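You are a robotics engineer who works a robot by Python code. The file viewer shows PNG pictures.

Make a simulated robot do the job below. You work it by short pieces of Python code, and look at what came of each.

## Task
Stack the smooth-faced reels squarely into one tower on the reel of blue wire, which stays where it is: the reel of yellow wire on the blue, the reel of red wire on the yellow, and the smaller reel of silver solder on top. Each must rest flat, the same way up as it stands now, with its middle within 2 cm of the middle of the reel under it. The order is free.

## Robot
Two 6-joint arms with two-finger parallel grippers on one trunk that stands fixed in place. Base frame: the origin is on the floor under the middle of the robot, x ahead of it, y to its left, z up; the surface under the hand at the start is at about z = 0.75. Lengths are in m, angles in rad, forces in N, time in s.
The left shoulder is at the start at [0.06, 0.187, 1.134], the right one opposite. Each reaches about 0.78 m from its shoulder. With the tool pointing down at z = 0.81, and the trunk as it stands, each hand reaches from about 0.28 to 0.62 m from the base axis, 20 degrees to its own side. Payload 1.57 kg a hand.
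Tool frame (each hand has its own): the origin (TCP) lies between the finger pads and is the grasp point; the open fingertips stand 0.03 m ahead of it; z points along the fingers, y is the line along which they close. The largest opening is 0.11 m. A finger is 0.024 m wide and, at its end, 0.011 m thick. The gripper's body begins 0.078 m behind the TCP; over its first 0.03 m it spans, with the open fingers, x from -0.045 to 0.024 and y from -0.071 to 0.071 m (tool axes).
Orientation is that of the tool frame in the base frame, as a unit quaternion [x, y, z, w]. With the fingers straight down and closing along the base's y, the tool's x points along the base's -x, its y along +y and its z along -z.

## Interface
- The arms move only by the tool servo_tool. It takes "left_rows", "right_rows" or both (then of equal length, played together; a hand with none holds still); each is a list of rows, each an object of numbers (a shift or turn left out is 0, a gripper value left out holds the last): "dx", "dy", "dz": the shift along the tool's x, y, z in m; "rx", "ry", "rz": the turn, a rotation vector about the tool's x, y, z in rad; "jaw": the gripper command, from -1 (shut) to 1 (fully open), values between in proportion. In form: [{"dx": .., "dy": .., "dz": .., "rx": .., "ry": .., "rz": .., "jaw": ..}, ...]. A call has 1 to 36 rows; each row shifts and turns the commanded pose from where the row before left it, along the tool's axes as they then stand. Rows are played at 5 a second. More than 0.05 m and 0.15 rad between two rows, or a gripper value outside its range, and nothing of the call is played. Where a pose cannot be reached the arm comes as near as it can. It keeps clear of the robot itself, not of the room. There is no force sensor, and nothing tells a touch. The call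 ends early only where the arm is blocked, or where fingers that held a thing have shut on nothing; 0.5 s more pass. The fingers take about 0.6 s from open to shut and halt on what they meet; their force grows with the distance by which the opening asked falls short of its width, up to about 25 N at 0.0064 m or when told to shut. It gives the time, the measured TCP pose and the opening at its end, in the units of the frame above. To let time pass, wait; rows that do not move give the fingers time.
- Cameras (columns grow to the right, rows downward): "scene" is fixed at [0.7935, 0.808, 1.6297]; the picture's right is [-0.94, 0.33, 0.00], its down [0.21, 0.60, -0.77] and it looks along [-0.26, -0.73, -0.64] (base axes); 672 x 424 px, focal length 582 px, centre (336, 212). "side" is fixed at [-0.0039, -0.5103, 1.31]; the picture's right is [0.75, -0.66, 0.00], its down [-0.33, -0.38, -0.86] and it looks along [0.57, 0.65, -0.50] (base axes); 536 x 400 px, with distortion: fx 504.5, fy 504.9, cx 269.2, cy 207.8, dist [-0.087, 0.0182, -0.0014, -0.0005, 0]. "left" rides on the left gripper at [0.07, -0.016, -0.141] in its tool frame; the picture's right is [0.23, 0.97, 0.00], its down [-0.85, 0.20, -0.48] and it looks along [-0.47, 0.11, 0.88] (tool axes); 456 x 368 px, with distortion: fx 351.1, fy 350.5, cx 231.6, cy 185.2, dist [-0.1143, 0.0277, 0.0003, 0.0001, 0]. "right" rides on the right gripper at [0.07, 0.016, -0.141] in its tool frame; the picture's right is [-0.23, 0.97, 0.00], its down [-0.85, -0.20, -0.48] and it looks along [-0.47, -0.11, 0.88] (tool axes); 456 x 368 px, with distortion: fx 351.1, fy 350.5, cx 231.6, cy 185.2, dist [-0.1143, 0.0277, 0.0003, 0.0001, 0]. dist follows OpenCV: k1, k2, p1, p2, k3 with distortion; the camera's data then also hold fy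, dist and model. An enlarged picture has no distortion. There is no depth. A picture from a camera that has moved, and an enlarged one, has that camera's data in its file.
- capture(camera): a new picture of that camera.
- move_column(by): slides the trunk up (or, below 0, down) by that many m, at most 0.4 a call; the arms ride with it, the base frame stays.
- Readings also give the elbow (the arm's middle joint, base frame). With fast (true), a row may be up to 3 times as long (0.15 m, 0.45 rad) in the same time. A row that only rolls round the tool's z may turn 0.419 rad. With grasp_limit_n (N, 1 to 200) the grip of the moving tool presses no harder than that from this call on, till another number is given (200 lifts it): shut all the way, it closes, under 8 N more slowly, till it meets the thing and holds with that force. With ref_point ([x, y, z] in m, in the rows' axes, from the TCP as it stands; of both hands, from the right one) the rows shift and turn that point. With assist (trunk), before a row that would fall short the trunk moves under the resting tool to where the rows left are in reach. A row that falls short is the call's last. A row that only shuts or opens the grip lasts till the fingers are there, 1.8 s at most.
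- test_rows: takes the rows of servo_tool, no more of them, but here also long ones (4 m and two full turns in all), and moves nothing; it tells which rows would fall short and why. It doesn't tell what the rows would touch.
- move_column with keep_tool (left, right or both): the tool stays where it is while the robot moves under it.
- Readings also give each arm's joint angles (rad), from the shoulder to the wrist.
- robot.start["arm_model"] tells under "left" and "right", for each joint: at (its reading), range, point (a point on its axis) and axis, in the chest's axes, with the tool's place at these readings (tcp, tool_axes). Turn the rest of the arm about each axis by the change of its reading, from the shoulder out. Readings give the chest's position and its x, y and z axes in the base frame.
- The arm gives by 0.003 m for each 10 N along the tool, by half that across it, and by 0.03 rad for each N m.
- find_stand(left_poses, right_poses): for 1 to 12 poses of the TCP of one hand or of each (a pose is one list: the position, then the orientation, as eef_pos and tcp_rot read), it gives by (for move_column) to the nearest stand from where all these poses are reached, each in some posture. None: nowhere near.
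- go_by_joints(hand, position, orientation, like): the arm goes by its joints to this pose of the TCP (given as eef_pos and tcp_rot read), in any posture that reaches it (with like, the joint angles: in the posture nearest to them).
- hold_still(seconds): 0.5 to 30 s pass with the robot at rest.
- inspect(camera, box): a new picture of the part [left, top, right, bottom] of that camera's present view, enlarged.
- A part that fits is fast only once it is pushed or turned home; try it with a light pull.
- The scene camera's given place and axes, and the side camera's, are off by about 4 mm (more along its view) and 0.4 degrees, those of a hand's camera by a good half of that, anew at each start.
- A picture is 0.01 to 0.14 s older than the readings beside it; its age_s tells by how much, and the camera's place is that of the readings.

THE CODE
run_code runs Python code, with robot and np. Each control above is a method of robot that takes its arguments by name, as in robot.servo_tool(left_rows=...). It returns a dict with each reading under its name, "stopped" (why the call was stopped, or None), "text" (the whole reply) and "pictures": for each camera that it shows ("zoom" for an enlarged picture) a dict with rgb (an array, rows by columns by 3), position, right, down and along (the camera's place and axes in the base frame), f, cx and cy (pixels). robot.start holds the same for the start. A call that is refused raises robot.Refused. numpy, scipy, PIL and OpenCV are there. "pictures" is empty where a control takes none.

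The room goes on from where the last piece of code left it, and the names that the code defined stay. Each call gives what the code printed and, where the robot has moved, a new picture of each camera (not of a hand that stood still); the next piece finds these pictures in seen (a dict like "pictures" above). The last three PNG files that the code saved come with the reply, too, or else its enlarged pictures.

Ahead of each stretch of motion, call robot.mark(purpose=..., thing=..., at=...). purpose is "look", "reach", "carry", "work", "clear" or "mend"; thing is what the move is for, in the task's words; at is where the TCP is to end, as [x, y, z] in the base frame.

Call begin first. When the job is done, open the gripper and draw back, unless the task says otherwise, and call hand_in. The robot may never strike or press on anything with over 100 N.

Request:
begin()

```text
The code runs in /workdir/runs/start0.
clock: 0.0
left_eef_pos: [0.4052, 0.1565, 1.0418]
left_tcp_rot: [0.0, 1.0, 0.001, -0.001]
left_opening: 0.11
left_joint angles: [-0.087, 0.305, 0.0, 1.854, 0.0, 0.983, 0.086]
left_elbow: [0.1778, 0.1759, 1.3951]
right_eef_pos: [0.4115, -0.2007, 1.0654]
right_tcp_rot: [0.0, 1.0, 0.001, -0.001]
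right_opening: 0.1101
right_joint angles: [0.04, 0.286, 0.0, 1.777, 0.0, 1.079, -0.038]
right_elbow: [0.1731, -0.1891, 1.3995]
trunk travel left (down, up): [-0.662, 0.328]
chest position: [0.0023, -0.0011, 1.1333]
chest axes: [[1.0, -0.0002, -0.0011], [0.0002, 1.0, 0.0001], [0.0011, -0.0001, 1.0]]
at 0 s; pictures: scene, right, left, side
```

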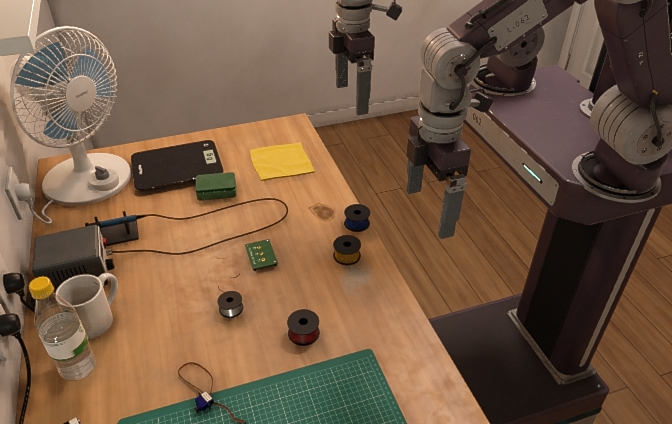

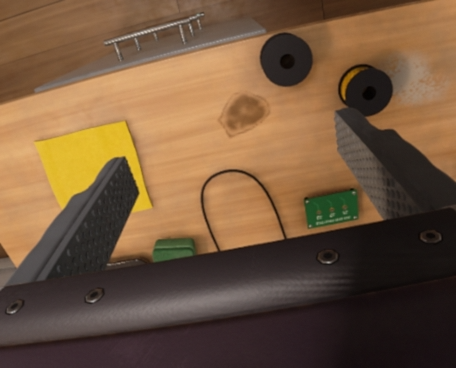

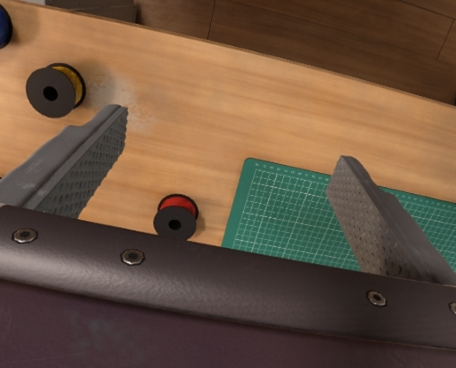

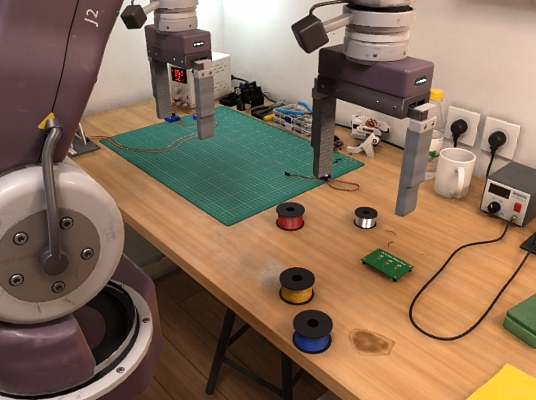

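```python
import json
print(robot.start.keys())
for k,p in robot.start['pictures'].items():
    print(k,{a:(b if a!='rgb' else b.shape) for a,b in p.items()})
print(robot.start['arm_model'])
z1=robot.inspect(camera='scene',box=[310,190,400,280])
z2=robot.inspect(camera='scene',box=[205,270,335,360])
z3=robot.inspect(camera='side',box=[260,255,360,365])
print({a:(b if a!='rgb' else b.shape) for a,b in z1['pictures']['zoom'].items()})
```

```text
dict_keys(['stopped', 'text', 'clock', 'left_eef_pos', 'left_tcp_rot', 'left_opening', 'left_joint angles', 'left_elbow', 'right_eef_pos', 'right_tcp_rot', 'right_opening', 'right_joint angles', 'right_elbow', 'trunk travel left (down, up)', 'chest position', 'chest axes', 'pictures', 'arm_model'])
scene {'position': array([0.7935, 0.808 , 1.6297]), 'right': array([-0.9429,  0.3332,  0.    ]), 'down': array([ 0.2119,  0.5995, -0.7718]), 'along': array([-0.2572, -0.7277, -0.6359]), 'f': 582.5, 'cx': 336.0, 'cy': 212.0, 'age_s': 0.084, 'rgb': (424, 672, 3)}
right {'position': array([ 0.3411, -0.1847,  1.2071]), 'right': array([2.279e-01, 9.737e-01, 4.000e-04]), 'down': array([ 0.8555, -0.2004,  0.4775]), 'along': array([ 0.4651, -0.1085, -0.8787]), 'f': 351.1, 'cx': 231.6, 'cy': 185.2, 'fy': 350.5, 'dist': array([-1.143e-01,  2.770e-02,  3.000e-04,  1.000e-04,  0.000e+00]), 'model': 'radial', 'age_s': 0.053, 'rgb': (368, 456, 3)}
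left {'position': array([0.3361, 0.1404, 1.1822]), 'right': array([-2.266e-01,  9.739e-01,  6.000e-04]), 'down': array([0.8564, 0.199 , 0.4764]), 'along': array([ 0.464 ,  0.1084, -0.8792]), 'f': 351.1, 'cx': 231.6, 'cy': 185.2, 'fy': 350.5, 'dist': array([-1.143e-01,  2.770e-02,  3.000e-04,  1.000e-04,  0.000e+00]), 'model': 'radial', 'age_s': 0.053, 'rgb': (368, 456, 3)}
side {'position': array([-0.0039, -0.5103,  1.31  ]), 'right': array([ 0.7489, -0.6627,  0.    ]), 'down': array([-0.3329, -0.3762, -0.8647]), 'along': array([ 0.573 ,  0.6475, -0.5024]), 'f': 504.5, 'cx': 269.2, 'cy': 207.8, 'fy': 504.9, 'dist': array([-0.087 ,  0.0182, -0.0014, -0.0005,  0.    ]), 'model': 'radial', 'age_s': 0.12, 'rgb': (400, 536, 3)}
{'left': {'at': [-0.08639, 0.30508, 0.0, 1.85337, 0.0, 0.98297, 0.08622], 'range': [[-2.25147, 2.25147], [-0.31416, 2.70526], [0.0, 0.0], [0.03491, 2.56563], [-2.86234, 2.86234], [-0.95993, 2.00713], [-3.00197, 3.00197]], 'point': [[0.0589, 0.1875, -0.0996], [0.0588, 0.1875, 0.0004], [0.0843, 0.1853, 0.0822], [0.1757, 0.1774, 0.263], [0.2608, 0.17, 0.2463], [0.4026, 0.1577, 0.1517], [0.4027, 0.1577, 0.0817]], 'axis': [[-0.0011, 0.0001, 1.0], [0.0863, 0.9963, 0.0], [0.0, 0.0, 0.0], [0.0863, 0.9963, 0.0], [-0.8297, 0.0719, 0.5536], [0.0863, 0.9963, 0.0], [-0.0011, 0.0001, 1.0]], 'slides': [False, False, False, False, False, False, False], 'tcp': [0.4029, 0.1577, -0.0913], 'tool_axes': [[-1.0, 0.0002, -0.0011], [0.0002, 1.0, -0.0001], [0.0011, -0.0001, -1.0]]}, 'right': {'at': [0.03927, 0.28658, 0.0, 1.77709, -0.00017, 1.07809, -0.03927], 'range': [[-2.25147, 2.25147], [-0.31416, 2.70526], [0.0, 0.0], [0.03491, 2.56563], [-2.86234, 2.86234], [-0.95993, 2.00713], [-3.00197, 3.00197]], 'point': [[0.0589, -0.1872, -0.0996], [0.0588, -0.1872, 0.0004], [0.0829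, -0.1882, 0.0827], [0.1712, -0.1916, 0.2651], [0.2578, -0.195, 0.2566], [0.4083, -0.201, 0.1759], [0.4084, -0.201, 0.1059]], 'axis': [[0.0011, -0.0001, -1.0], [0.0393, 0.9992, -0.0001], [0.0, 0.0, 0.0], [0.0393, 0.9992, -0.0001], [0.8808, -0.0347, -0.4721], [0.0393, 0.9992, -0.0002], [0.001, -0.0002, -1.0]], 'slides': [False, False, False, False, False, False, False], 'tcp': [0.4085, -0.201, -0.0671], 'tool_axes': [[-1.0, 0.0001, -0.001], [0.0001, 1.0, -0.0002], [0.001, -0.0002, -1.0]]}}
{'position': array([0.7935, 0.808 , 1.6297]), 'right': array([-0.9429,  0.3332,  0.    ]), 'down': array([ 0.2119,  0.5995, -0.7718]), 'along': array([-0.2572, -0.7277, -0.6359]), 'f': 2744.1, 'cx': 246.5, 'cy': 103.6, 'age_s': 0.084, 'rgb': (424, 672, 3)}
at 0 s; pictures: 002_zoom.png, 003_zoom.png, 004_zoom.png
```

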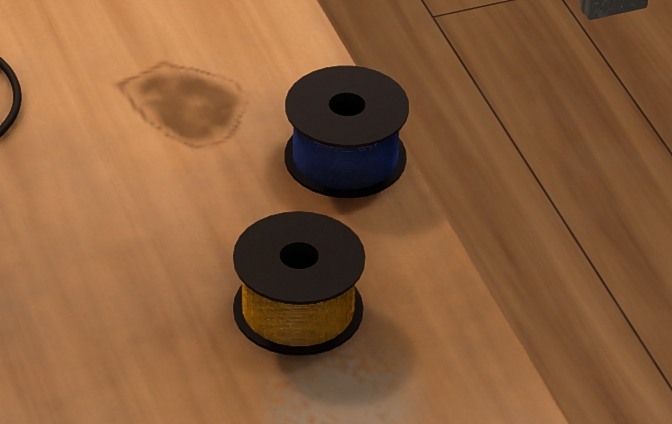

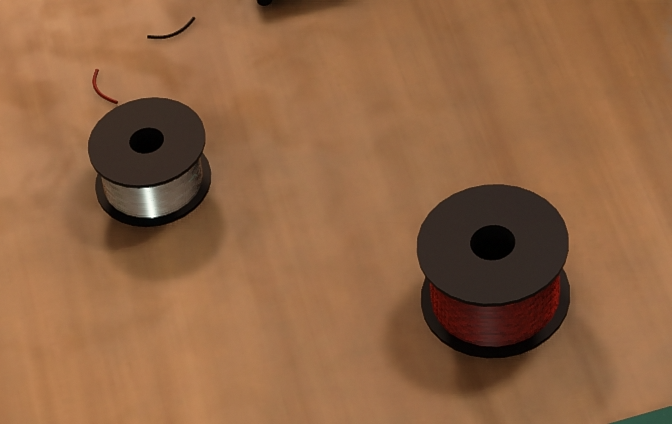

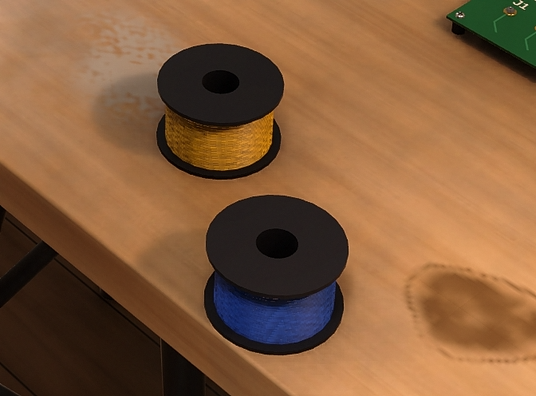

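```python
z4=robot.inspect(camera='side',box=[265,180,390,250])
z5=robot.inspect(camera='right',box=[250,20,405,130])
z6=robot.inspect(camera='left',box=[0,40,215,255])
for z in (z2,z3,z4,z5,z6):
    print({a:(b if a!='rgb' else b.shape) for a,b in z['pictures']['zoom'].items()})
```

```text
{'position': array([0.7935, 0.808 , 1.6297]), 'right': array([-0.9429,  0.3332,  0.    ]), 'down': array([ 0.2119,  0.5995, -0.7718]), 'along': array([-0.2572, -0.7277, -0.6359]), 'f': 2744.1, 'cx': 646.9, 'cy': -273.2, 'age_s': 0.084, 'rgb': (424, 672, 3)}
{'position': array([-0.0039, -0.5103,  1.31  ]), 'right': array([ 0.7489, -0.6627,  0.    ]), 'down': array([-0.3329, -0.3762, -0.8647]), 'along': array([ 0.573 ,  0.6475, -0.5024]), 'f': 1783.3, 'cx': 121.7, 'cy': -166.9, 'age_s': 0.12, 'rgb': (396, 536, 3)}
{'position': array([-0.0039, -0.5103,  1.31  ]), 'right': array([ 0.7489, -0.6627,  0.    ]), 'down': array([-0.3329, -0.3762, -0.8647]), 'along': array([ 0.573 ,  0.6475, -0.5024]), 'f': 2150.9, 'cx': 17.8, 'cy': 166.6, 'age_s': 0.12, 'rgb': (396, 536, 3)}
{'position': array([ 0.3411, -0.1847,  1.2071]), 'right': array([2.279e-01, 9.737e-01, 4.000e-04]), 'down': array([ 0.8555, -0.2004,  0.4775]), 'along': array([ 0.4651, -0.1085, -0.8787]), 'f': 973.7, 'cx': -51.3, 'cy': 505.3, 'age_s': 0.053, 'rgb': (373, 456, 3)}
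{'position': array([0.3361, 0.1404, 1.1822]), 'right': array([-2.266e-01,  9.739e-01,  6.000e-04]), 'down': array([0.8564, 0.199 , 0.4764]), 'along': array([ 0.464 ,  0.1084, -0.8792]), 'f': 569.6, 'cx': 409.2, 'cy': 252.8, 'age_s': 0.053, 'rgb': (373, 456, 3)}
at 0 s; pictures: 005_zoom.png, 006_zoom.png, 007_zoom.png
```

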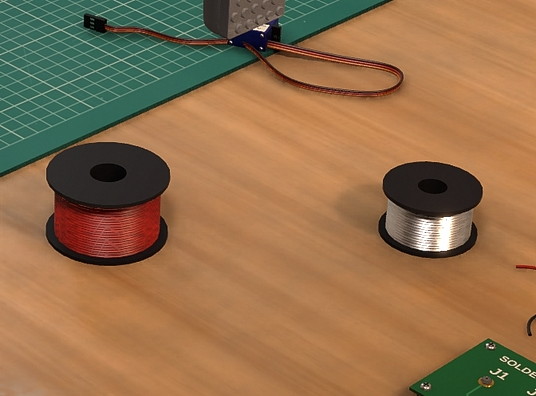

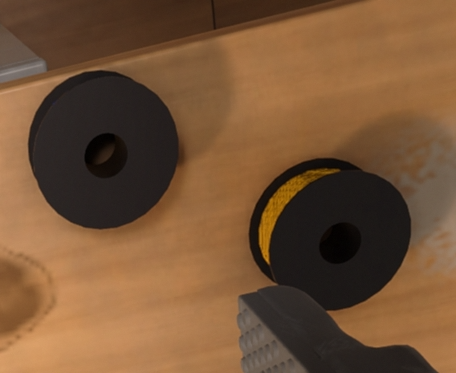

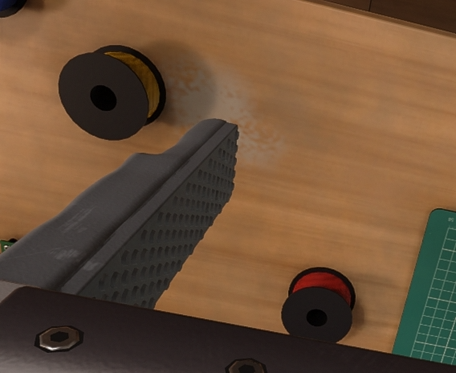

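```python
import cv2
from scipy.spatial.transform import Rotation as R
from scipy.optimize import least_squares
def Z(z): return z['pictures']['zoom']
def ray(p,u,v):
    if 'dist' in p:
        K=np.array([[p['f'],0,p['cx']],[0,p['fy'],p['cy']],[0,0,1]])
        x,y=cv2.undistortPoints(np.array([[[u,v]]],float),K,np.array(p['dist']))[0,0]
    else:
        x,y=(u-p['cx'])/p['f'],(v-p['cy'])/p.get('fy',p['f'])
    d=p['along']+x*p['right']+y*p['down']
    return np.array(p['position']),d/np.linalg.norm(d)
def proj(p,P):
    P=np.atleast_2d(P)-p['position']
    x=P@p['right']/(P@p['along']);y=P@p['down']/(P@p['along'])
    if 'dist' in p:
        k1,k2,p1,p2,k3=p['dist'];r2=x*x+y*y;s=1+k1*r2+k2*r2**2+k3*r2**3
        x,y=x*s+2*p1*x*y+p2*(r2+2*x*x),y*s+p1*(r2+2*y*y)+2*p2*x*y
    return np.stack([p['cx']+p['f']*x,p['cy']+p.get('fy',p['f'])*y],1)
def tri(obs):
    A=np.zeros((3,3));b=np.zeros(3);rs=[]
    for p,u,v in obs:
        o,d=ray(p,u,v);M=np.eye(3)-np.outer(d,d);A+=M;b+=M@o;rs.append((o,M))
    X=np.linalg.solve(A,b)
    return X,[np.round(M@(X-o)*1000,1) for o,M in rs]
def onz(p,u,v,z):
    o,d=ray(p,u,v);return o+d*(z-o[2])/d[2]
obs={'blue':[(Z(z1),346.5,104),(Z(z3),277,243),(Z(z5),105.5,155.5)],
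'yellow':[(Z(z1),299,255.5),(Z(z3),220.5,81.5),(Z(z5),340,242.5),(Z(z6),103,97.5)],
'red':[(Z(z2),492.5,242.5),(Z(z4),108,172.5),(Z(z6),316.5,317.5)],
'silver':[(Z(z2),146.5,140.5),(Z(z4),432.5,186)]}
for k,o in obs.items():
    X,r=tri(o);print(k,X.round(4),r)
    for p,u,v in o: print('    ',onz(p,u,v,0.785).round(4))
```

```text
blue [ 0.4133 -0.1364  0.7912] [array([ 4. , -1.4, -0.3]), array([0.7, 0.7, 1. ]), array([-4.7,  0.7, -0.8])]
     [ 0.4063 -0.1422  0.785 ]
     [ 0.4167 -0.1334  0.785 ]
     [ 0.4193 -0.1364  0.785 ]
yellow [ 0.4719 -0.0434  0.7903] [array([ 4.1, -0.9, -0.7]), array([0.9, 0.2, 0.9]), array([-3.8,  2.1, -0.5]), array([-1.1, -1.4,  0.3])]
     [ 0.4655 -0.0485  0.785 ]
     [ 0.475  -0.0396  0.785 ]
     [ 0.4776 -0.0435  0.785 ]
     [ 0.4747 -0.0443  0.785 ]
red [0.6179 0.1272 0.791 ] [array([ 0.8, -0.2, -0. ]), array([0.3, 0.4, 0.9]), array([-1.2, -0.2, -0.8])]
     [0.6158 0.1225 0.785 ]
     [0.6238 0.1332 0.785 ]
     [0.624  0.1272 0.785 ]
silver [0.7335 0.0227 0.7834] [array([-0.,  0., -0.]), array([ 0., -0.,  0.])]
     [0.7336 0.0241 0.785 ]
     [0.7312 0.021  0.785 ]
at 0 s; pictures: none, as the robot has not moved
```

```python
from PIL import Image
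def circ(c,r,z,n=90):
    t=np.linspace(0,2*np.pi,n,endpoint=False)
    return np.stack([c[0]+r*np.cos(t),c[1]+r*np.sin(t),np.full(n,z)],1)
# per picture: top centre, left/right extremes of top, lowest point of the bottom flange
meas={'blue':[(Z(z1),(346.5,104),285.5,409.5,198.5),(Z(z3),(277,243),205.5,349.5,354.5)],
'yellow':[(Z(z1),(299,255.5),233.5,365.5,355.5),(Z(z3),(220.5,81.5),157,284.5,179.5)],
'red':[(Z(z2),(492.5,242.5),417,569.5,358.5),(Z(z4),(108,172.5),46.5,170.5,265.5)],
'silver':[(Z(z2),(146.5,140.5),88,205.5,227),(Z(z4),(432.5,186),383,483,258.5)]}
top={'blue':.791,'yellow':.791,'red':.791,'silver':.7834}
for k,ms in meas.items():
    for p,c,l,r_,b in ms:
        C=onz(p,*c,top[k])
        def f(x):
            a=proj(p,circ(C,x[0],top[k],360));bb=proj(p,circ(C,x[0],x[1],360))
            return [a[:,0].max()-a[:,0].min()-(r_-l),bb[:,1].max()-b]
        s=least_squares(f,[.03,.75]);print(k,C.round(4),'r',s.x[0].round(4),'zbot',s.x[1].round(4),'h',(top[k]-s.x[1]).round(4))
```

```text
blue [ 0.4091 -0.1355  0.791 ] r 0.0298 zbot 0.7568 h 0.0342
blue [ 0.4119 -0.1377  0.791 ] r 0.0298 zbot 0.758 h 0.033
yellow [ 0.4678 -0.0425  0.791 ] r 0.0297 zbot 0.7573 h 0.0337
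yellow [ 0.4695 -0.045   0.791 ] r 0.0297 zbot 0.7574 h 0.0336
red [0.617  0.1273 0.791 ] r 0.0298 zbot 0.7572 h 0.0338
red [0.6166 0.1258 0.791 ] r 0.0296 zbot 0.7574 h 0.0336
silver [0.7335 0.0226 0.7834] r 0.0238 zbot 0.7576 h 0.0258
silver [0.7335 0.0226 0.7834] r 0.0237 zbot 0.7574 h 0.026
at 0 s; pictures: none, as the robot has not moved
```

```python
R0=R.from_quat([0,1,0,0])
def ori(yaw,tilt):
    # yaw (deg) heading of lean; tilt (deg) fingers lean outward along heading
    return R.from_euler('z',yaw,degrees=True)*R.from_euler('y',-tilt,degrees=True)*R0
print(ori(0,30).as_matrix().round(2))
AM=robot.start['arm_model']; chest0=np.array(robot.start['chest position'])
def fk(hand,q,pts=False):
    m=AM[hand];T=np.eye(4);P=[]
    for i in range(7):
        a=np.array(m['axis'][i]);p=np.array(m['point'][i])
        P.append(T[:3,:3]@p+T[:3,3])
        if np.linalg.norm(a)<.5: continue
        Rm=R.from_rotvec(a/np.linalg.norm(a)*(q[i]-m['at'][i])).as_matrix()
        Ti=np.eye(4);Ti[:3,:3]=Rm;Ti[:3,3]=p-Rm@p;T=T@Ti
    pos=T[:3,:3]@np.array(m['tcp'])+T[:3,3];Rt=T[:3,:3]@np.array(m['tool_axes']).T
    return (pos,Rt,P) if pts else (pos,Rt)
def ik(hand,pos,rot,dz=0):
    m=AM[hand];idx=[0,1,3,4,5,6];rg=np.array(m['range'])[idx]
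    def f(x):
        q=np.zeros(7);q[idx]=x;p,Rt=fk(hand,q)
        return np.r_[p+chest0+[0,0,dz]-pos,0.3*(R.from_matrix(Rt)*rot.inv()).as_rotvec()]
    s=least_squares(f,np.array(m['at'])[idx],bounds=(rg[:,0],rg[:,1]))
    return s.x.round(2),round(np.linalg.norm(s.fun),4)
for dz in (0,-.06,-.12):
    print('dz',dz)
    print(' yellow',ik('right',[.472,-.043,.792],ori(0,0),dz),ik('right',[.414,-.137,.85],ori(0,0),dz))
    for t in (20,30,45):
        print(' red',t,ik('left',[.615,.127,.792],ori(-6,t),dz),ik('left',[.414,-.137,.89],ori(-42,t),dz))
    for t in (42,45,50,55):
        print(' silver',t,ik('left',[.725,.024,.788],ori(-14,t),dz),ik('left',[.408,-.131,.89],ori(-42,t),dz))
```

```text
[[-0.87  0.    0.5 ]
 [ 0.    1.    0.  ]
 [-0.5   0.   -0.87]]
dz 0
 yellow (array([-0.34,  1.12,  1.45,  0.  ,  0.57,  0.34]), np.float64(0.0)) (array([-0.14,  0.79,  1.94,  0.  ,  0.41,  0.14]), np.float64(0.0))
 red 20 (array([-0.11,  1.27,  1.15, -0.  ,  0.37,  0.  ]), np.float64(0.0)) (array([-0.74,  0.8 ,  1.75, -0.01,  0.24,  0.02]), np.float64(0.0))
 red 30 (array([-0.11,  1.22,  1.4 , -0.16,  0.01,  0.17]), np.float64(0.0)) (array([-0.74,  0.77,  1.94,  0.05, -0.1 , -0.04]), np.float64(0.0))
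 red 45 (array([-0.11,  1.24,  1.61,  0.  , -0.49, -0.  ]), np.float64(0.0)) (array([-0.75,  0.82,  2.15,  0.02, -0.62, -0.  ]), np.float64(0.0))
 silver 42 (array([-0.24,  1.77,  0.25,  0.01,  0.39, -0.01]), np.float64(0.0049)) (array([-0.75,  0.79,  2.16,  0.02, -0.54, -0.  ]), np.float64(0.0))
 silver 45 (array([-0.24,  1.73,  0.35,  0.02,  0.27, -0.02]), np.float64(0.0)) (array([-0.75,  0.81,  2.19,  0.01, -0.65, -0.  ]), np.float64(0.0))
 silver 50 (array([-0.24,  1.65,  0.61,  0.52,  0.01, -0.53]), np.float64(0.0)) (array([-0.75,  0.86,  2.23,  0.01, -0.82, -0.  ]), np.float64(0.0))
 silver 55 (array([-0.24,  1.64,  0.71, -0.03, -0.17,  0.03]), np.float64(0.0)) (array([-0.75,  0.9 ,  2.25,  0.01, -0.96,  0.  ]), np.float64(0.0045))
dz -0.06
 yellow (array([-0.34,  0.96,  1.51,  0.  ,  0.67,  0.34]), np.float64(0.0)) (array([-0.14,  0.62,  1.95,  0.  ,  0.57,  0.14]), np.float64(0.0))
 red 20 (array([-0.11,  1.11,  1.23, -0.  ,  0.45,  0.  ]), np.float64(0.0)) (array([-0.74,  0.66,  1.74, -0.01,  0.4 ,  0.02]), np.float64(0.0))
 red 30 (array([-0.11,  1.04,  1.49, -0.02,  0.09,  0.02]), np.float64(0.0)) (array([-0.74,  0.6 ,  1.95, -0.08,  0.07,  0.09]), np.float64(0.0))
 red 45 (array([-0.11,  1.05,  1.73,  0.01, -0.42, -0.  ]), np.float64(0.0)) (array([-0.75,  0.62,  2.19,  0.02, -0.45, -0.01]), np.float64(0.0))
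 silver 42 (array([-0.24,  1.48,  0.63,  0.01,  0.3 , -0.02]), np.float64(0.0)) (array([-0.75,  0.59,  2.19,  0.02, -0.37, -0.01]), np.float64(0.0))
 silver 45 (array([-0.24,  1.44,  0.75,  0.03,  0.17, -0.03]), np.float64(0.0)) (array([-0.75,  0.6 ,  2.23,  0.02, -0.47, -0.01]), np.float64(0.0))
 silver 50 (array([-0.24,  1.41,  0.89, -0.16, -0.03,  0.16]), np.float64(0.0)) (array([-0.75,  0.64,  2.29,  0.02, -0.65, -0.  ]), np.float64(0.0))
 silver 55 (array([-0.24,  1.41,  0.97, -0.03, -0.2 ,  0.02]), np.float64(0.0)) (array([-0.75,  0.68,  2.33,  0.01, -0.83, -0.  ]), np.float64(0.0))
dz -0.12
 yellow (array([-0.34,  0.82,  1.52,  0.  ,  0.81,  0.34]), np.float64(0.0)) (array([-0.14,  0.47,  1.91,  0.  ,  0.76,  0.14]), np.float64(0.0))
 red 20 (array([-0.11,  0.97,  1.26, -0.  ,  0.56,  0.  ]), np.float64(0.0)) (array([-0.74,  0.54,  1.68, -0.01,  0.58,  0.01]), np.float64(0.0))
 red 30 (array([-0.11,  0.89,  1.52, -0.01,  0.21,  0.01]), np.float64(0.0)) (array([-0.74,  0.46,  1.9 , -0.02,  0.26,  0.03]), np.float64(0.0))
 red 45 (array([-0.11,  0.87,  1.79,  0.01, -0.31, -0.  ]), np.float64(0.0)) (array([-0.75,  0.43,  2.17,  0.04, -0.24, -0.03]), np.float64(0.0))
 silver 42 (array([-0.24,  1.3 ,  0.77,  0.01,  0.34, -0.02]), np.float64(0.0)) (array([-0.75,  0.4 ,  2.16,  0.05, -0.16, -0.04]), np.float64(0.0))
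 silver 45 (array([-0.24,  1.27,  0.88,  0.02,  0.21, -0.02]), np.float64(0.0)) (array([-0.75,  0.41,  2.21,  0.03, -0.26, -0.02]), np.float64(0.0))
 silver 50 (array([-0.24,  1.24,  1.01,  0.24,  0.02, -0.25]), np.float64(0.0)) (array([-0.75,  0.43,  2.28,  0.02, -0.44, -0.01]), np.float64(0.0))
 silver 55 (array([-0.24,  1.23,  1.11, -0.03, -0.16,  0.03]), np.float64(0.0)) (array([-0.75,  0.46,  2.35,  0.02, -0.62, -0.01]), np.float64(0.0))
at 0 s; pictures: none, as the robot has not moved
```

```python
for dz in (-.16,-.18,-.2):
    print('dz',dz)
    print(' yellow',ik('right',[.472,-.043,.792],ori(0,0),dz),ik('right',[.414,-.137,.85],ori(0,0),dz),ik('right',[.38,-.35,.93],ori(0,0),dz))
    for t in (12,15,20):
        print(' red',t,ik('left',[.615,.127,.792],ori(-6,t),dz),ik('left',[.6,.127,.86],ori(-6,t),dz),ik('left',[.414,-.137,.89],ori(-42,t),dz))
    for t in (38,40,42):
        print(' silver',t,ik('left',[.725,.024,.788],ori(-14,t),dz),ik('left',[.725,.024,.82],ori(-14,t),dz),ik('left',[.408,-.131,.89],ori(-42,t),dz))
print(robot.find_stand(left_poses=[[.725,.024,.788,*ori(-14,40).as_quat()],[.615,.127,.792,*ori(-6,18).as_quat()],[.408,-.131,.89,*ori(-42,40).as_quat()]])['text'])
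S=robot.start['pictures']
print('table edge',onz(S['scene'],307,114,.755),onz(S['scene'],488,423,.755))
print('mug',onz(S['scene'],92,325,.755),'pcb',onz(S['scene'],262,255,.765))
print('chest front',onz(S['scene'],560,195,1.03),onz(S['scene'],470,100,1.03))
```

```text
dz -0.16
 yellow (array([-0.34,  0.74,  1.49,  0.  ,  0.91,  0.34]), np.float64(0.0)) (array([-0.14,  0.39,  1.86,  0.  ,  0.89,  0.14]), np.float64(0.0)) (array([ 0.47,  0.29,  1.68, -0.  ,  1.18, -0.47]), np.float64(0.0))
 red 12 (array([-0.11,  1.02,  0.94, -0.  ,  0.97,  0.  ]), np.float64(0.0)) (array([-0.11,  0.87,  0.96, -0.  ,  1.09,  0.01]), np.float64(0.0)) (array([-0.74,  0.58,  1.39, -0.  ,  0.96,  0.01]), np.float64(0.0))
 red 15 (array([-0.11,  0.97,  1.06, -0.  ,  0.85,  0.  ]), np.float64(0.0)) (array([-0.11,  0.82,  1.09, -0.  ,  0.98,  0.01]), np.float64(0.0)) (array([-0.74,  0.54,  1.48, -0.  ,  0.87,  0.01]), np.float64(0.0))
 red 20 (array([-0.11,  0.9 ,  1.24, -0.  ,  0.66,  0.  ]), np.float64(0.0)) (array([-0.11,  0.74,  1.26, -0.  ,  0.79,  0.01]), np.float64(0.0)) (array([-0.74,  0.48,  1.61, -0.  ,  0.71,  0.01]), np.float64(0.0))
 silver 38 (array([-0.24,  1.29,  0.58,  0.01,  0.61, -0.01]), np.float64(0.0)) (array([-0.24,  1.25,  0.55,  0.01,  0.69, -0.01]), np.float64(0.0)) (array([-0.74,  0.31,  2.04, -0.05,  0.12,  0.06]), np.float64(0.0))
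 silver 40 (array([-0.24,  1.24,  0.7 ,  0.01,  0.5 , -0.01]), np.float64(0.0)) (array([-0.24,  1.19,  0.69,  0.01,  0.57, -0.01]), np.float64(0.0)) (array([-0.74,  0.31,  2.08, -0.12,  0.06,  0.13]), np.float64(0.0))
 silver 42 (array([-0.24,  1.21,  0.8 ,  0.01,  0.4 , -0.01]), np.float64(0.0)) (array([-0.24,  1.15,  0.79,  0.01,  0.47, -0.01]), np.float64(0.0)) (array([-0.75,  0.3 ,  2.12,  0.67, -0.01, -0.66]), np.float64(0.0))
dz -0.18
 yellow (array([-0.34,  0.7 ,  1.47,  0.  ,  0.97,  0.34]), np.float64(0.0)) (array([-0.14,  0.36,  1.82,  0.  ,  0.96,  0.14]), np.float64(0.0)) (array([ 0.47,  0.27,  1.62, -0.  ,  1.25, -0.47]), np.float64(0.0))
 red 12 (array([-0.11,  1.  ,  0.91, -0.  ,  1.03,  0.  ]), np.float64(0.0)) (array([-0.11,  0.86,  0.91, -0.  ,  1.16,  0.01]), np.float64(0.0)) (array([-0.74,  0.56,  1.34, -0.  ,  1.03,  0.01]), np.float64(0.0))
 red 15 (array([-0.11,  0.94,  1.04, -0.  ,  0.9 ,  0.  ]), np.float64(0.0)) (array([-0.11,  0.8 ,  1.04, -0.  ,  1.04,  0.01]), np.float64(0.0)) (array([-0.74,  0.52,  1.43, -0.  ,  0.93,  0.01]), np.float64(0.0))
 red 20 (array([-0.11,  0.86,  1.22, -0.  ,  0.71,  0.  ]), np.float64(0.0)) (array([-0.11,  0.72,  1.22, -0.  ,  0.85,  0.01]), np.float64(0.0)) (array([-0.74,  0.45,  1.57, -0.  ,  0.78,  0.01]), np.float64(0.0))
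 silver 38 (array([-0.24,  1.26,  0.56,  0.01,  0.66, -0.01]), np.float64(0.0)) (array([-0.24,  1.23,  0.5 ,  0.01,  0.75, -0.01]), np.float64(0.0)) (array([-0.74,  0.27,  2.01, -0.03,  0.2 ,  0.04]), np.float64(0.0))
 silver 40 (array([-0.24,  1.21,  0.7 ,  0.01,  0.54, -0.01]), np.float64(0.0)) (array([-0.24,  1.16,  0.66,  0.01,  0.62, -0.01]), np.float64(0.0)) (array([-0.74,  0.26,  2.05, -0.05,  0.13,  0.06]), np.float64(0.0))
 silver 42 (array([-0.24,  1.17,  0.8 ,  0.01,  0.44, -0.01]), np.float64(0.0)) (array([-0.24,  1.12,  0.77,  0.01,  0.52, -0.01]), np.float64(0.0)) (array([-0.74,  0.26,  2.09, -0.11,  0.07,  0.12]), np.float64(0.0))
dz -0.2
 yellow (array([-0.34,  0.67,  1.45,  0.  ,  1.03,  0.34]), np.float64(0.0)) (array([-0.14,  0.33,  1.78,  0.  ,  1.03,  0.14]), np.float64(0.0)) (array([ 0.47,  0.26,  1.55, -0.  ,  1.33, -0.47]), np.float64(0.0))
 red 12 (array([-0.11,  0.98,  0.87, -0.  ,  1.09,  0.  ]), np.float64(0.0)) (array([-0.11,  0.86,  0.83, -0.  ,  1.24,  0.01]), np.float64(0.0)) (array([-0.74,  0.55,  1.29, -0.  ,  1.1 ,  0.01]), np.float64(0.0))
 red 15 (array([-0.11,  0.92,  1.01, -0.  ,  0.96,  0.  ]), np.float64(0.0)) (array([-0.11,  0.79,  0.98, -0.  ,  1.11,  0.01]), np.float64(0.0)) (array([-0.74,  0.5 ,  1.38, -0.  ,  1.  ,  0.01]), np.float64(0.0))
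 red 20 (array([-0.11,  0.83,  1.2 , -0.  ,  0.76,  0.  ]), np.float64(0.0)) (array([-0.11,  0.7 ,  1.17, -0.  ,  0.92,  0.01]), np.float64(0.0)) (array([-0.74,  0.43,  1.52, -0.  ,  0.85,  0.01]), np.float64(0.0))
 silver 38 (array([-0.24,  1.24,  0.53,  0.01,  0.71, -0.01]), np.float64(0.0)) (array([-0.24,  1.24,  0.4 ,  0.  ,  0.84, -0.01]), np.float64(0.0)) (array([-0.74,  0.23,  1.97, -0.02,  0.27,  0.03]), np.float64(0.0))
 silver 40 (array([-0.24,  1.18,  0.68,  0.01,  0.59, -0.01]), np.float64(0.0)) (array([-0.24,  1.15,  0.61,  0.01,  0.68, -0.01]), np.float64(0.0)) (array([-0.74,  0.22,  2.01, -0.03,  0.21,  0.04]), np.float64(0.0))
 silver 42 (array([-0.24,  1.14,  0.78,  0.01,  0.49, -0.01]), np.float64(0.0)) (array([-0.24,  1.1 ,  0.74,  0.01,  0.57, -0.01]), np.float64(0.0)) (array([-0.74,  0.21,  2.05, -0.05,  0.14,  0.06]), np.float64(0.0))
by: None
table edge [ 0.36845432 -0.65282086  0.755     ] [0.38600623 0.40326937 0.755     ]
mug [ 0.992654   -0.02812319  0.755     ] pcb [ 0.64152865 -0.0977592   0.765     ]
chest front [0.1814805  0.20469332 1.03      ] [ 0.16015783 -0.13468484  1.03      ]
at 0 s; pictures: scene, side
```

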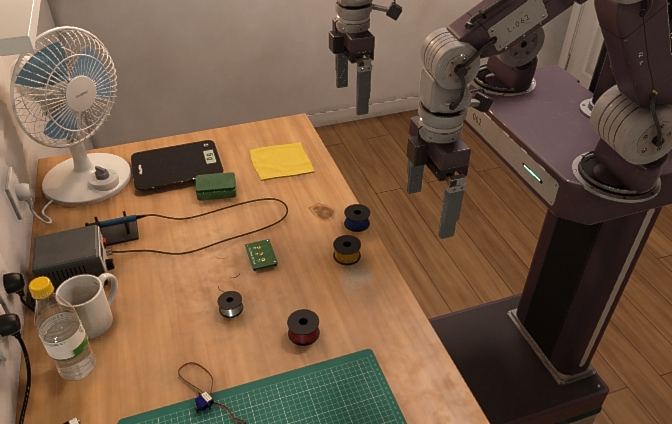

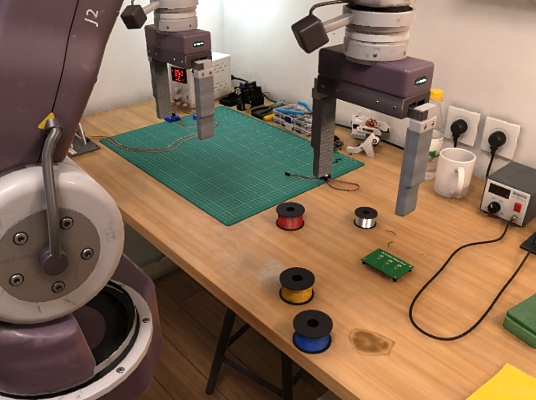

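```python
def fs(hand,*poses):
    r=robot.find_stand(**{hand+'_poses':[[*map(float,p),*map(float,o.as_quat())] for p,o in poses]})
    return r['text']
for t in (35,38,40,42,45,50,55,60):
    print(t,'silver',fs('left',([.725,.024,.788],ori(-14,t))),'| tower',fs('left',([.408,-.131,.89],ori(-42,t))))
for t in (10,15,18,25):
    print(t,'red',fs('left',([.615,.127,.792],ori(-6,t))),'| tower',fs('left',([.414,-.137,.88],ori(-42,t))))
```

```text
35 silver by: None | tower by: 0.0
38 silver by: None | tower by: 0.0
40 silver by: None | tower by: 0.0
42 silver by: None | tower by: 0.0
45 silver by: -0.2 | tower by: 0.0
50 silver by: -0.2 | tower by: 0.0
55 silver by: -0.2 | tower by: -0.1
60 silver by: -0.2 | tower by: -0.1
10 red by: None | tower by: -0.2
15 red by: -0.1 | tower by: 0.1
18 red by: -0.1 | tower by: 0.0
25 red by: -0.1 | tower by: 0.0
at 0 s; pictures: scene, side
```

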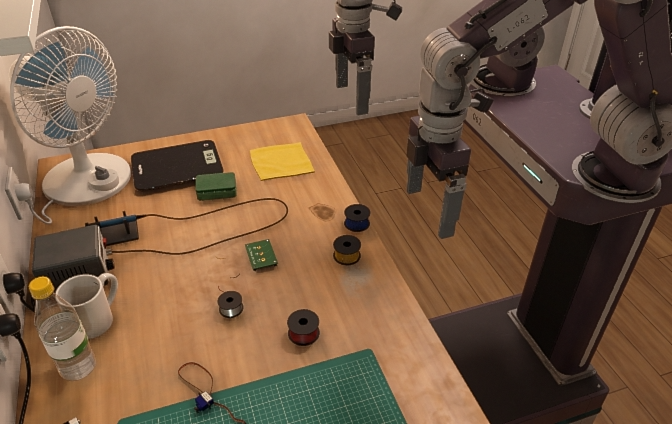

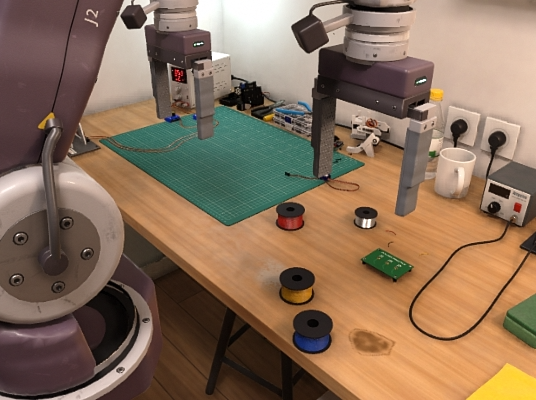

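```python
from scipy.spatial.transform import Slerp
from scipy.interpolate import BSpline
last=robot.start
def pose(h): return np.array(last[h+'_eef_pos'],float),R.from_quat(last[h+'_tcp_rot'])
def jawv(w): return float(np.clip(2*w/.11-1,-1,1))
def path(p0,r0,pts,r1=None,n=None,vmax=.04,rspan=(0,1)):
    C=np.vstack([p0,*pts]).astype(float);k=min(2,len(C)-1)
    t=np.r_[np.zeros(k),np.linspace(0,1,len(C)-k+1),np.ones(k)]
    D=BSpline(t,C,k)(np.linspace(0,1,600));L=np.r_[0,np.cumsum(np.linalg.norm(np.diff(D,axis=0),axis=1))]
    if r1 is None:r1=r0
    ang=(r0.inv()*r1).magnitude()/(rspan[1]-rspan[0])
    if n is None:n=int(max(3,np.ceil(1.5*L[-1]/vmax),np.ceil(1.5*ang/.13)))
    u=np.arange(1,n+1)/n;s=3*u**2-2*u**3
    P=np.stack([np.interp(s*L[-1],L,D[:,i]) for i in range(3)],1)
    sl=Slerp([0,1],R.concatenate([r0,r1]))
    return [(P[i],sl(float(np.clip((s[i]-rspan[0])/(rspan[1]-rspan[0]),0,1)))) for i in range(n)]
def torows(p0,r0,poses,jaws=None):
    rows=[]
    for i,(p,r) in enumerate(poses):
        d=r0.inv().apply(p-p0);w=(r0.inv()*r).as_rotvec()
        row=dict(zip(['dx','dy','dz','rx','ry','rz'],map(float,np.r_[d,w])))
        if jaws is not None and jaws[i] is not None: row['jaw']=float(jaws[i])
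        rows.append(row);p0,r0=p,r
    return rows
def play(**kw):
    global last
    last=robot.servo_tool(**kw);print(last['text']);return last
def go(h,pts,r1=None,jaw=None,n=None,vmax=.04,rspan=(0,1),test=False,**kw):
    p0,r0=pose(h);ps=path(p0,r0,pts,r1,n,vmax,rspan)
    jaws=None if jaw is None else np.linspace(jawv(last[h+'_opening']),jawv(jaw),len(ps)+1)[1:]
    rows=torows(p0,r0,ps,jaws)
    if test: print(len(rows),robot.test_rows(**{h+'_rows':rows})['text']);return ps
    return play(**{h+'_rows':rows},**kw)
robot.mark(purpose='reach',thing='reel of yellow wire',at=[.472,-.043,.792])
last=robot.move_column(by=-0.2);print(last['text'])
cA=robot.capture(camera='right');cAl=robot.capture(camera='left');stA=last
p,_=pose('right')
if p[2]>.85:
    go('right',[[.445,-.11,p[2]],[.472,-.043,.85]],ori(0,0),jaw=.092)
```

```text
clock: 3.0
left_eef_pos: [0.4038, 0.1574, 0.8417]
left_tcp_rot: [0.0, 1.0, 0.001, -0.001]
left_opening: 0.11
left_joint angles: [-0.086, 0.304, 0.0, 1.852, 0.0, 0.986, 0.086]
left_elbow: [0.1765, 0.1761, 1.196]
right_eef_pos: [0.4107, -0.2019, 0.865]
right_tcp_rot: [0.0, 1.0, 0.001, -0.001]
right_opening: 0.1101
right_joint angles: [0.04, 0.286, 0.0, 1.775, 0.0, 1.08, -0.04]
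right_elbow: [0.1734, -0.1938, 1.197]
trunk travel left (down, up): [-0.462, 0.528]
chest position: [0.0009, -0.0001, 0.9334]
chest axes: [[1.0, 0.0, -0.0011], [0.0, 1.0, 0.0001], [0.0011, -0.0001, 1.0]]
clock: 5.5
left_eef_pos: [0.404, 0.1593, 0.841]
left_tcp_rot: [0.0, 1.0, 0.001, -0.001]
left_opening: 0.11
left_joint angles: [-0.086, 0.305, 0.0, 1.854, 0.0, 0.984, 0.086]
left_elbow: [0.1765, 0.1761, 1.196]
right_eef_pos: [0.4704, -0.0429, 0.8499]
right_tcp_rot: [0.0, 1.0, 0.0, 0.0]
right_opening: 0.0921
right_joint angles: [-0.339, 0.592, 0.0, 1.344, -0.002, 1.206, 0.34]
right_elbow: [0.2354, -0.1233, 1.1517]
right joints allow a turn about the tool's z of: [2.618, -3.316]
trunk travel left (down, up): [-0.462, 0.528]
chest position: [0.0012, 0.0003, 0.9334]
chest axes: [[1.0, 0.0, -0.0014], [0.0, 1.0, -0.0003], [0.0014, 0.0003, 1.0]]
at 5 s; pictures: scene, right, left, side
```

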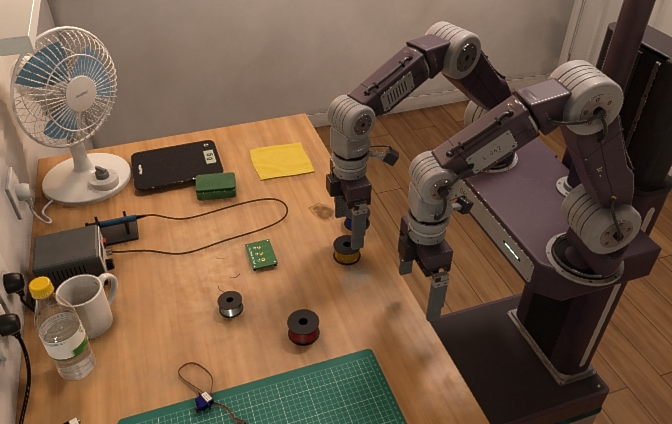

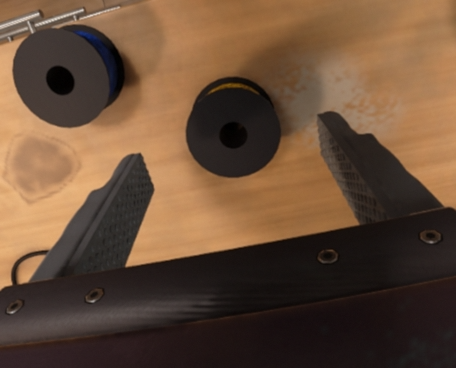

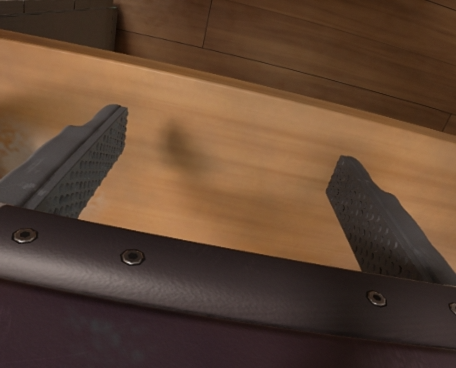

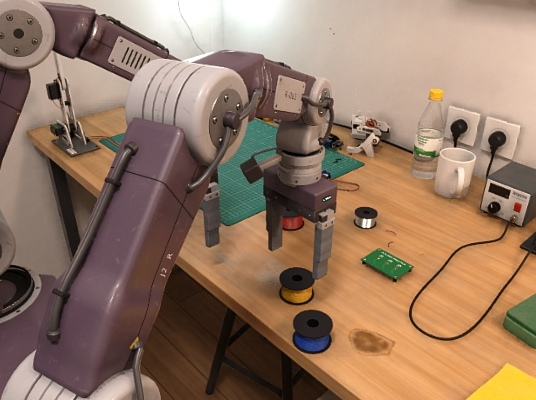

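```python
sB=dict(seen);stB=last
zy=robot.inspect(camera='right',box=[170,65,300,190])
zb=robot.inspect(camera='right',box=[0,15,140,140])
Image.fromarray(Z(zy)['rgb']).resize((912,746)).save('a.png')
Image.fromarray(Z(zb)['rgb']).resize((912,746)).save('b.png')
Image.fromarray(cA['pictures']['right']['rgb']).resize((912,736)).save('c.png')
print(Z(zy)['rgb'].shape,Z(zy)['position'],cA['pictures']['right']['position'])
```

```text
(373, 456, 3) [ 0.4004 -0.0269  0.9913] [ 0.3413 -0.184   1.007 ]
at 5 s; pictures: a.png, b.png, c.png
```

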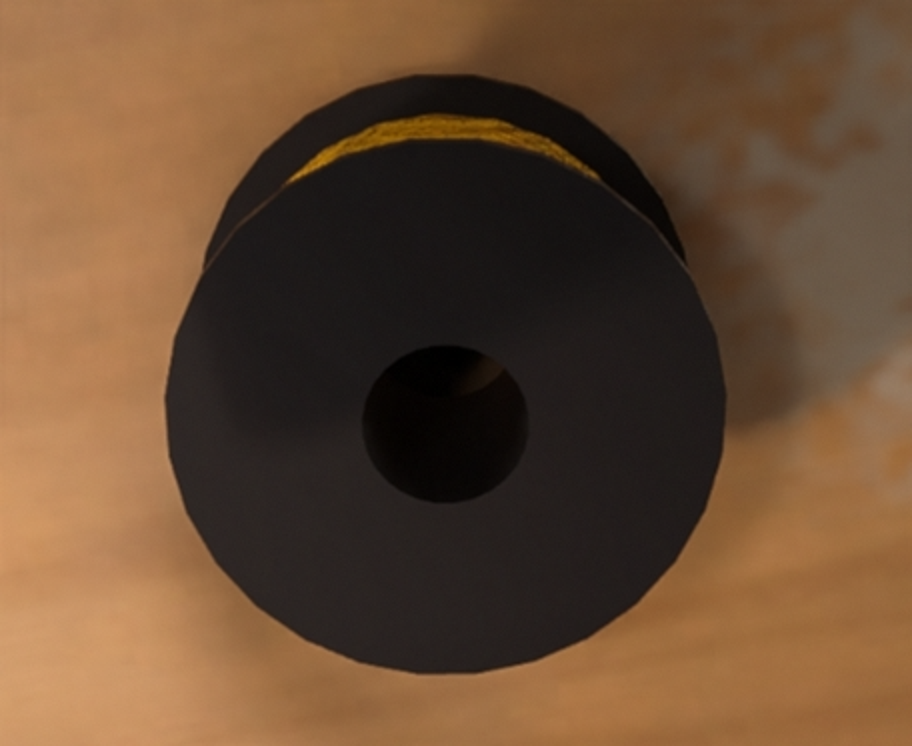

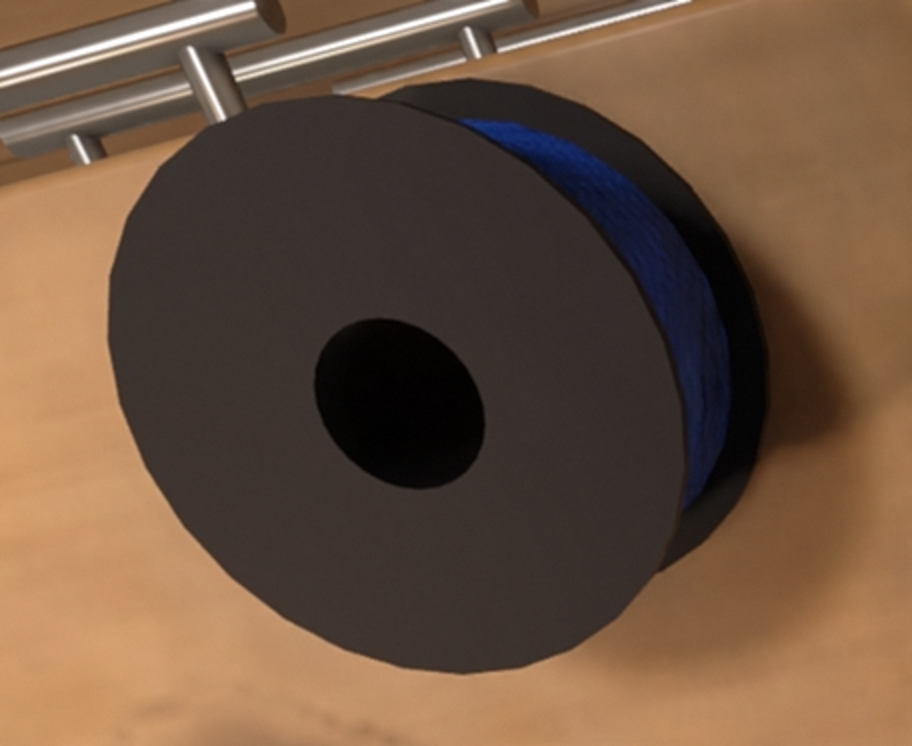

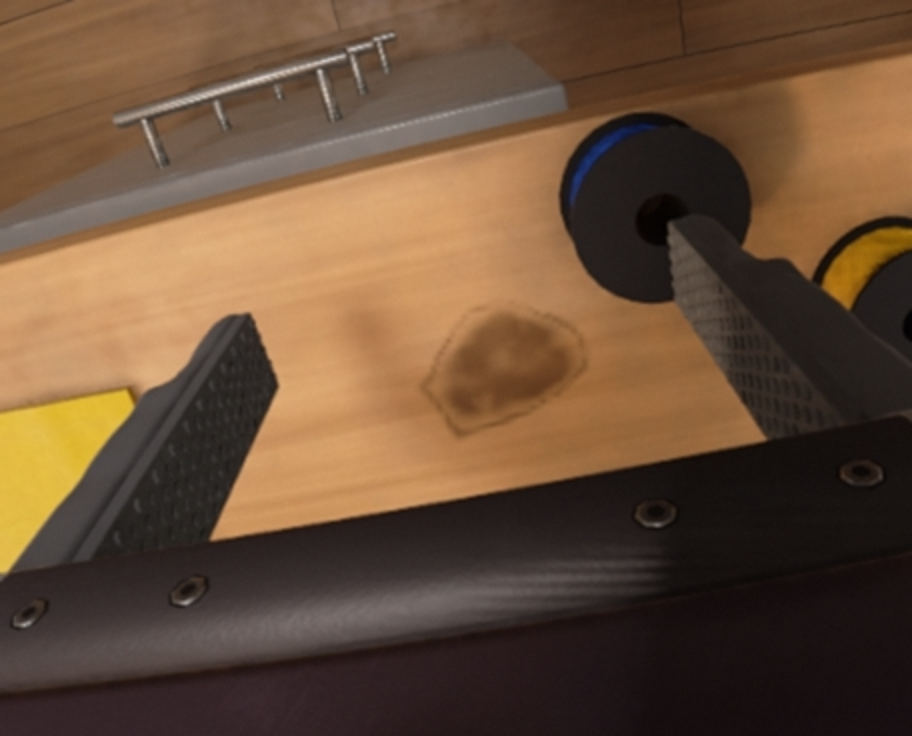

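```python
oy=[(Z(zy),445.5/2,423.5/2),(Z(z5),340,242.5)]
ob=[(Z(zb),399.5/2,403.5/2),(Z(z5),105.5,155.5),(cA['pictures']['right'],662/2,220/2)]
print(tri(oy));print(tri(ob))
def fit_top(p,pts,r,z0=.79):
    def f(x): return [np.hypot(*(onz(p,u,v,x[2])[:2]-x[:2]))-r for u,v in pts]
    c=np.mean([onz(p,u,v,z0) for u,v in pts],0)
    s=least_squares(f,c,x_scale=.01);return s.x.round(4),np.round(s.fun*1000,2)
py=np.array([(165,402),(174,338),(215,560),(305,641),(417,673),(537,663),(637,601),(704,507),(726,397),(714,332),(440,140)])/2
print('yellow',fit_top(Z(zy),py,.03))
pb=np.array([(110,280),(120,403),(183,526),(287,618),(465,674),(574,643),(648,585),(160,170),(248,108),(305,97)])/2
print('blue',fit_top(Z(zb),pb,.03))
pyb=np.array([(420,74),(470,75),(316,108),(238,187),(575,111),(654,191),(685,257),(209,245)])/2
print('yellow bottom flange',fit_top(Z(zy),pyb,.03,.76))
# fingertips
def fingerpts(st,h):
    p=np.array(st[h+'_eef_pos']);r=R.from_quat(st[h+'_tcp_rot']);w=st[h+'_opening']/2
    return p+r.apply([[sx*.012,sy*(w+t),.03] for sy in (-1,1) for sx in (-1,1) for t in (0,.011)])
def show(p,P,name,sc=2):
    im=cv2.resize(p['rgb'],None,fx=sc,fy=sc,interpolation=cv2.INTER_CUBIC)
    for u,v in proj(p,P): cv2.circle(im,(int(round(u*sc)),int(round(v*sc))),2,(0,255,0),-1)
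    Image.fromarray(im).save(name)
zf=robot.inspect(camera='right',box=[90,80,390,260])
show(Z(zf),fingerpts(last,'right'),'a.png')
zs=robot.inspect(camera='side',box=[250,215,350,315])
show(Z(zs),np.vstack([fingerpts(last,'right')]),'b.png')
zc=robot.inspect(camera='scene',box=[320,205,460,330])
show(Z(zc),np.vstack([fingerpts(last,'right'),fingerpts(last,'left')]),'c.png')
```

```text
(array([ 0.47695116, -0.04350071,  0.78435175]), [array([0.8, 0.1, 0.3]), array([-0.8, -0.1, -0.3])])
(array([ 0.41840131, -0.13572778,  0.78549968]), [array([ 0.7, -0.2,  0.1]), array([-0.8,  0.7, -0.1]), array([ 0.1, -0.5, -0.1])])
yellow (array([ 0.4765, -0.0437,  0.7838]), array([-0.12, -0.01, -0.15,  0.14, -0.06,  0.37, -0.14, -0.2 ,  0.01,
       -0.05,  0.2 ]))
blue (array([ 0.4181, -0.1367,  0.7831]), array([-0.04,  0.02,  0.17, -0.06,  0.11, -0.4 ,  0.27, -0.16,  0.07,
        0.01]))
yellow bottom flange (array([ 0.4771, -0.0438,  0.7476]), array([ 0.12,  0.  ,  0.14, -0.19, -0.1 , -0.21,  0.19,  0.04]))
at 5 s; pictures: a.png, b.png, c.png
```

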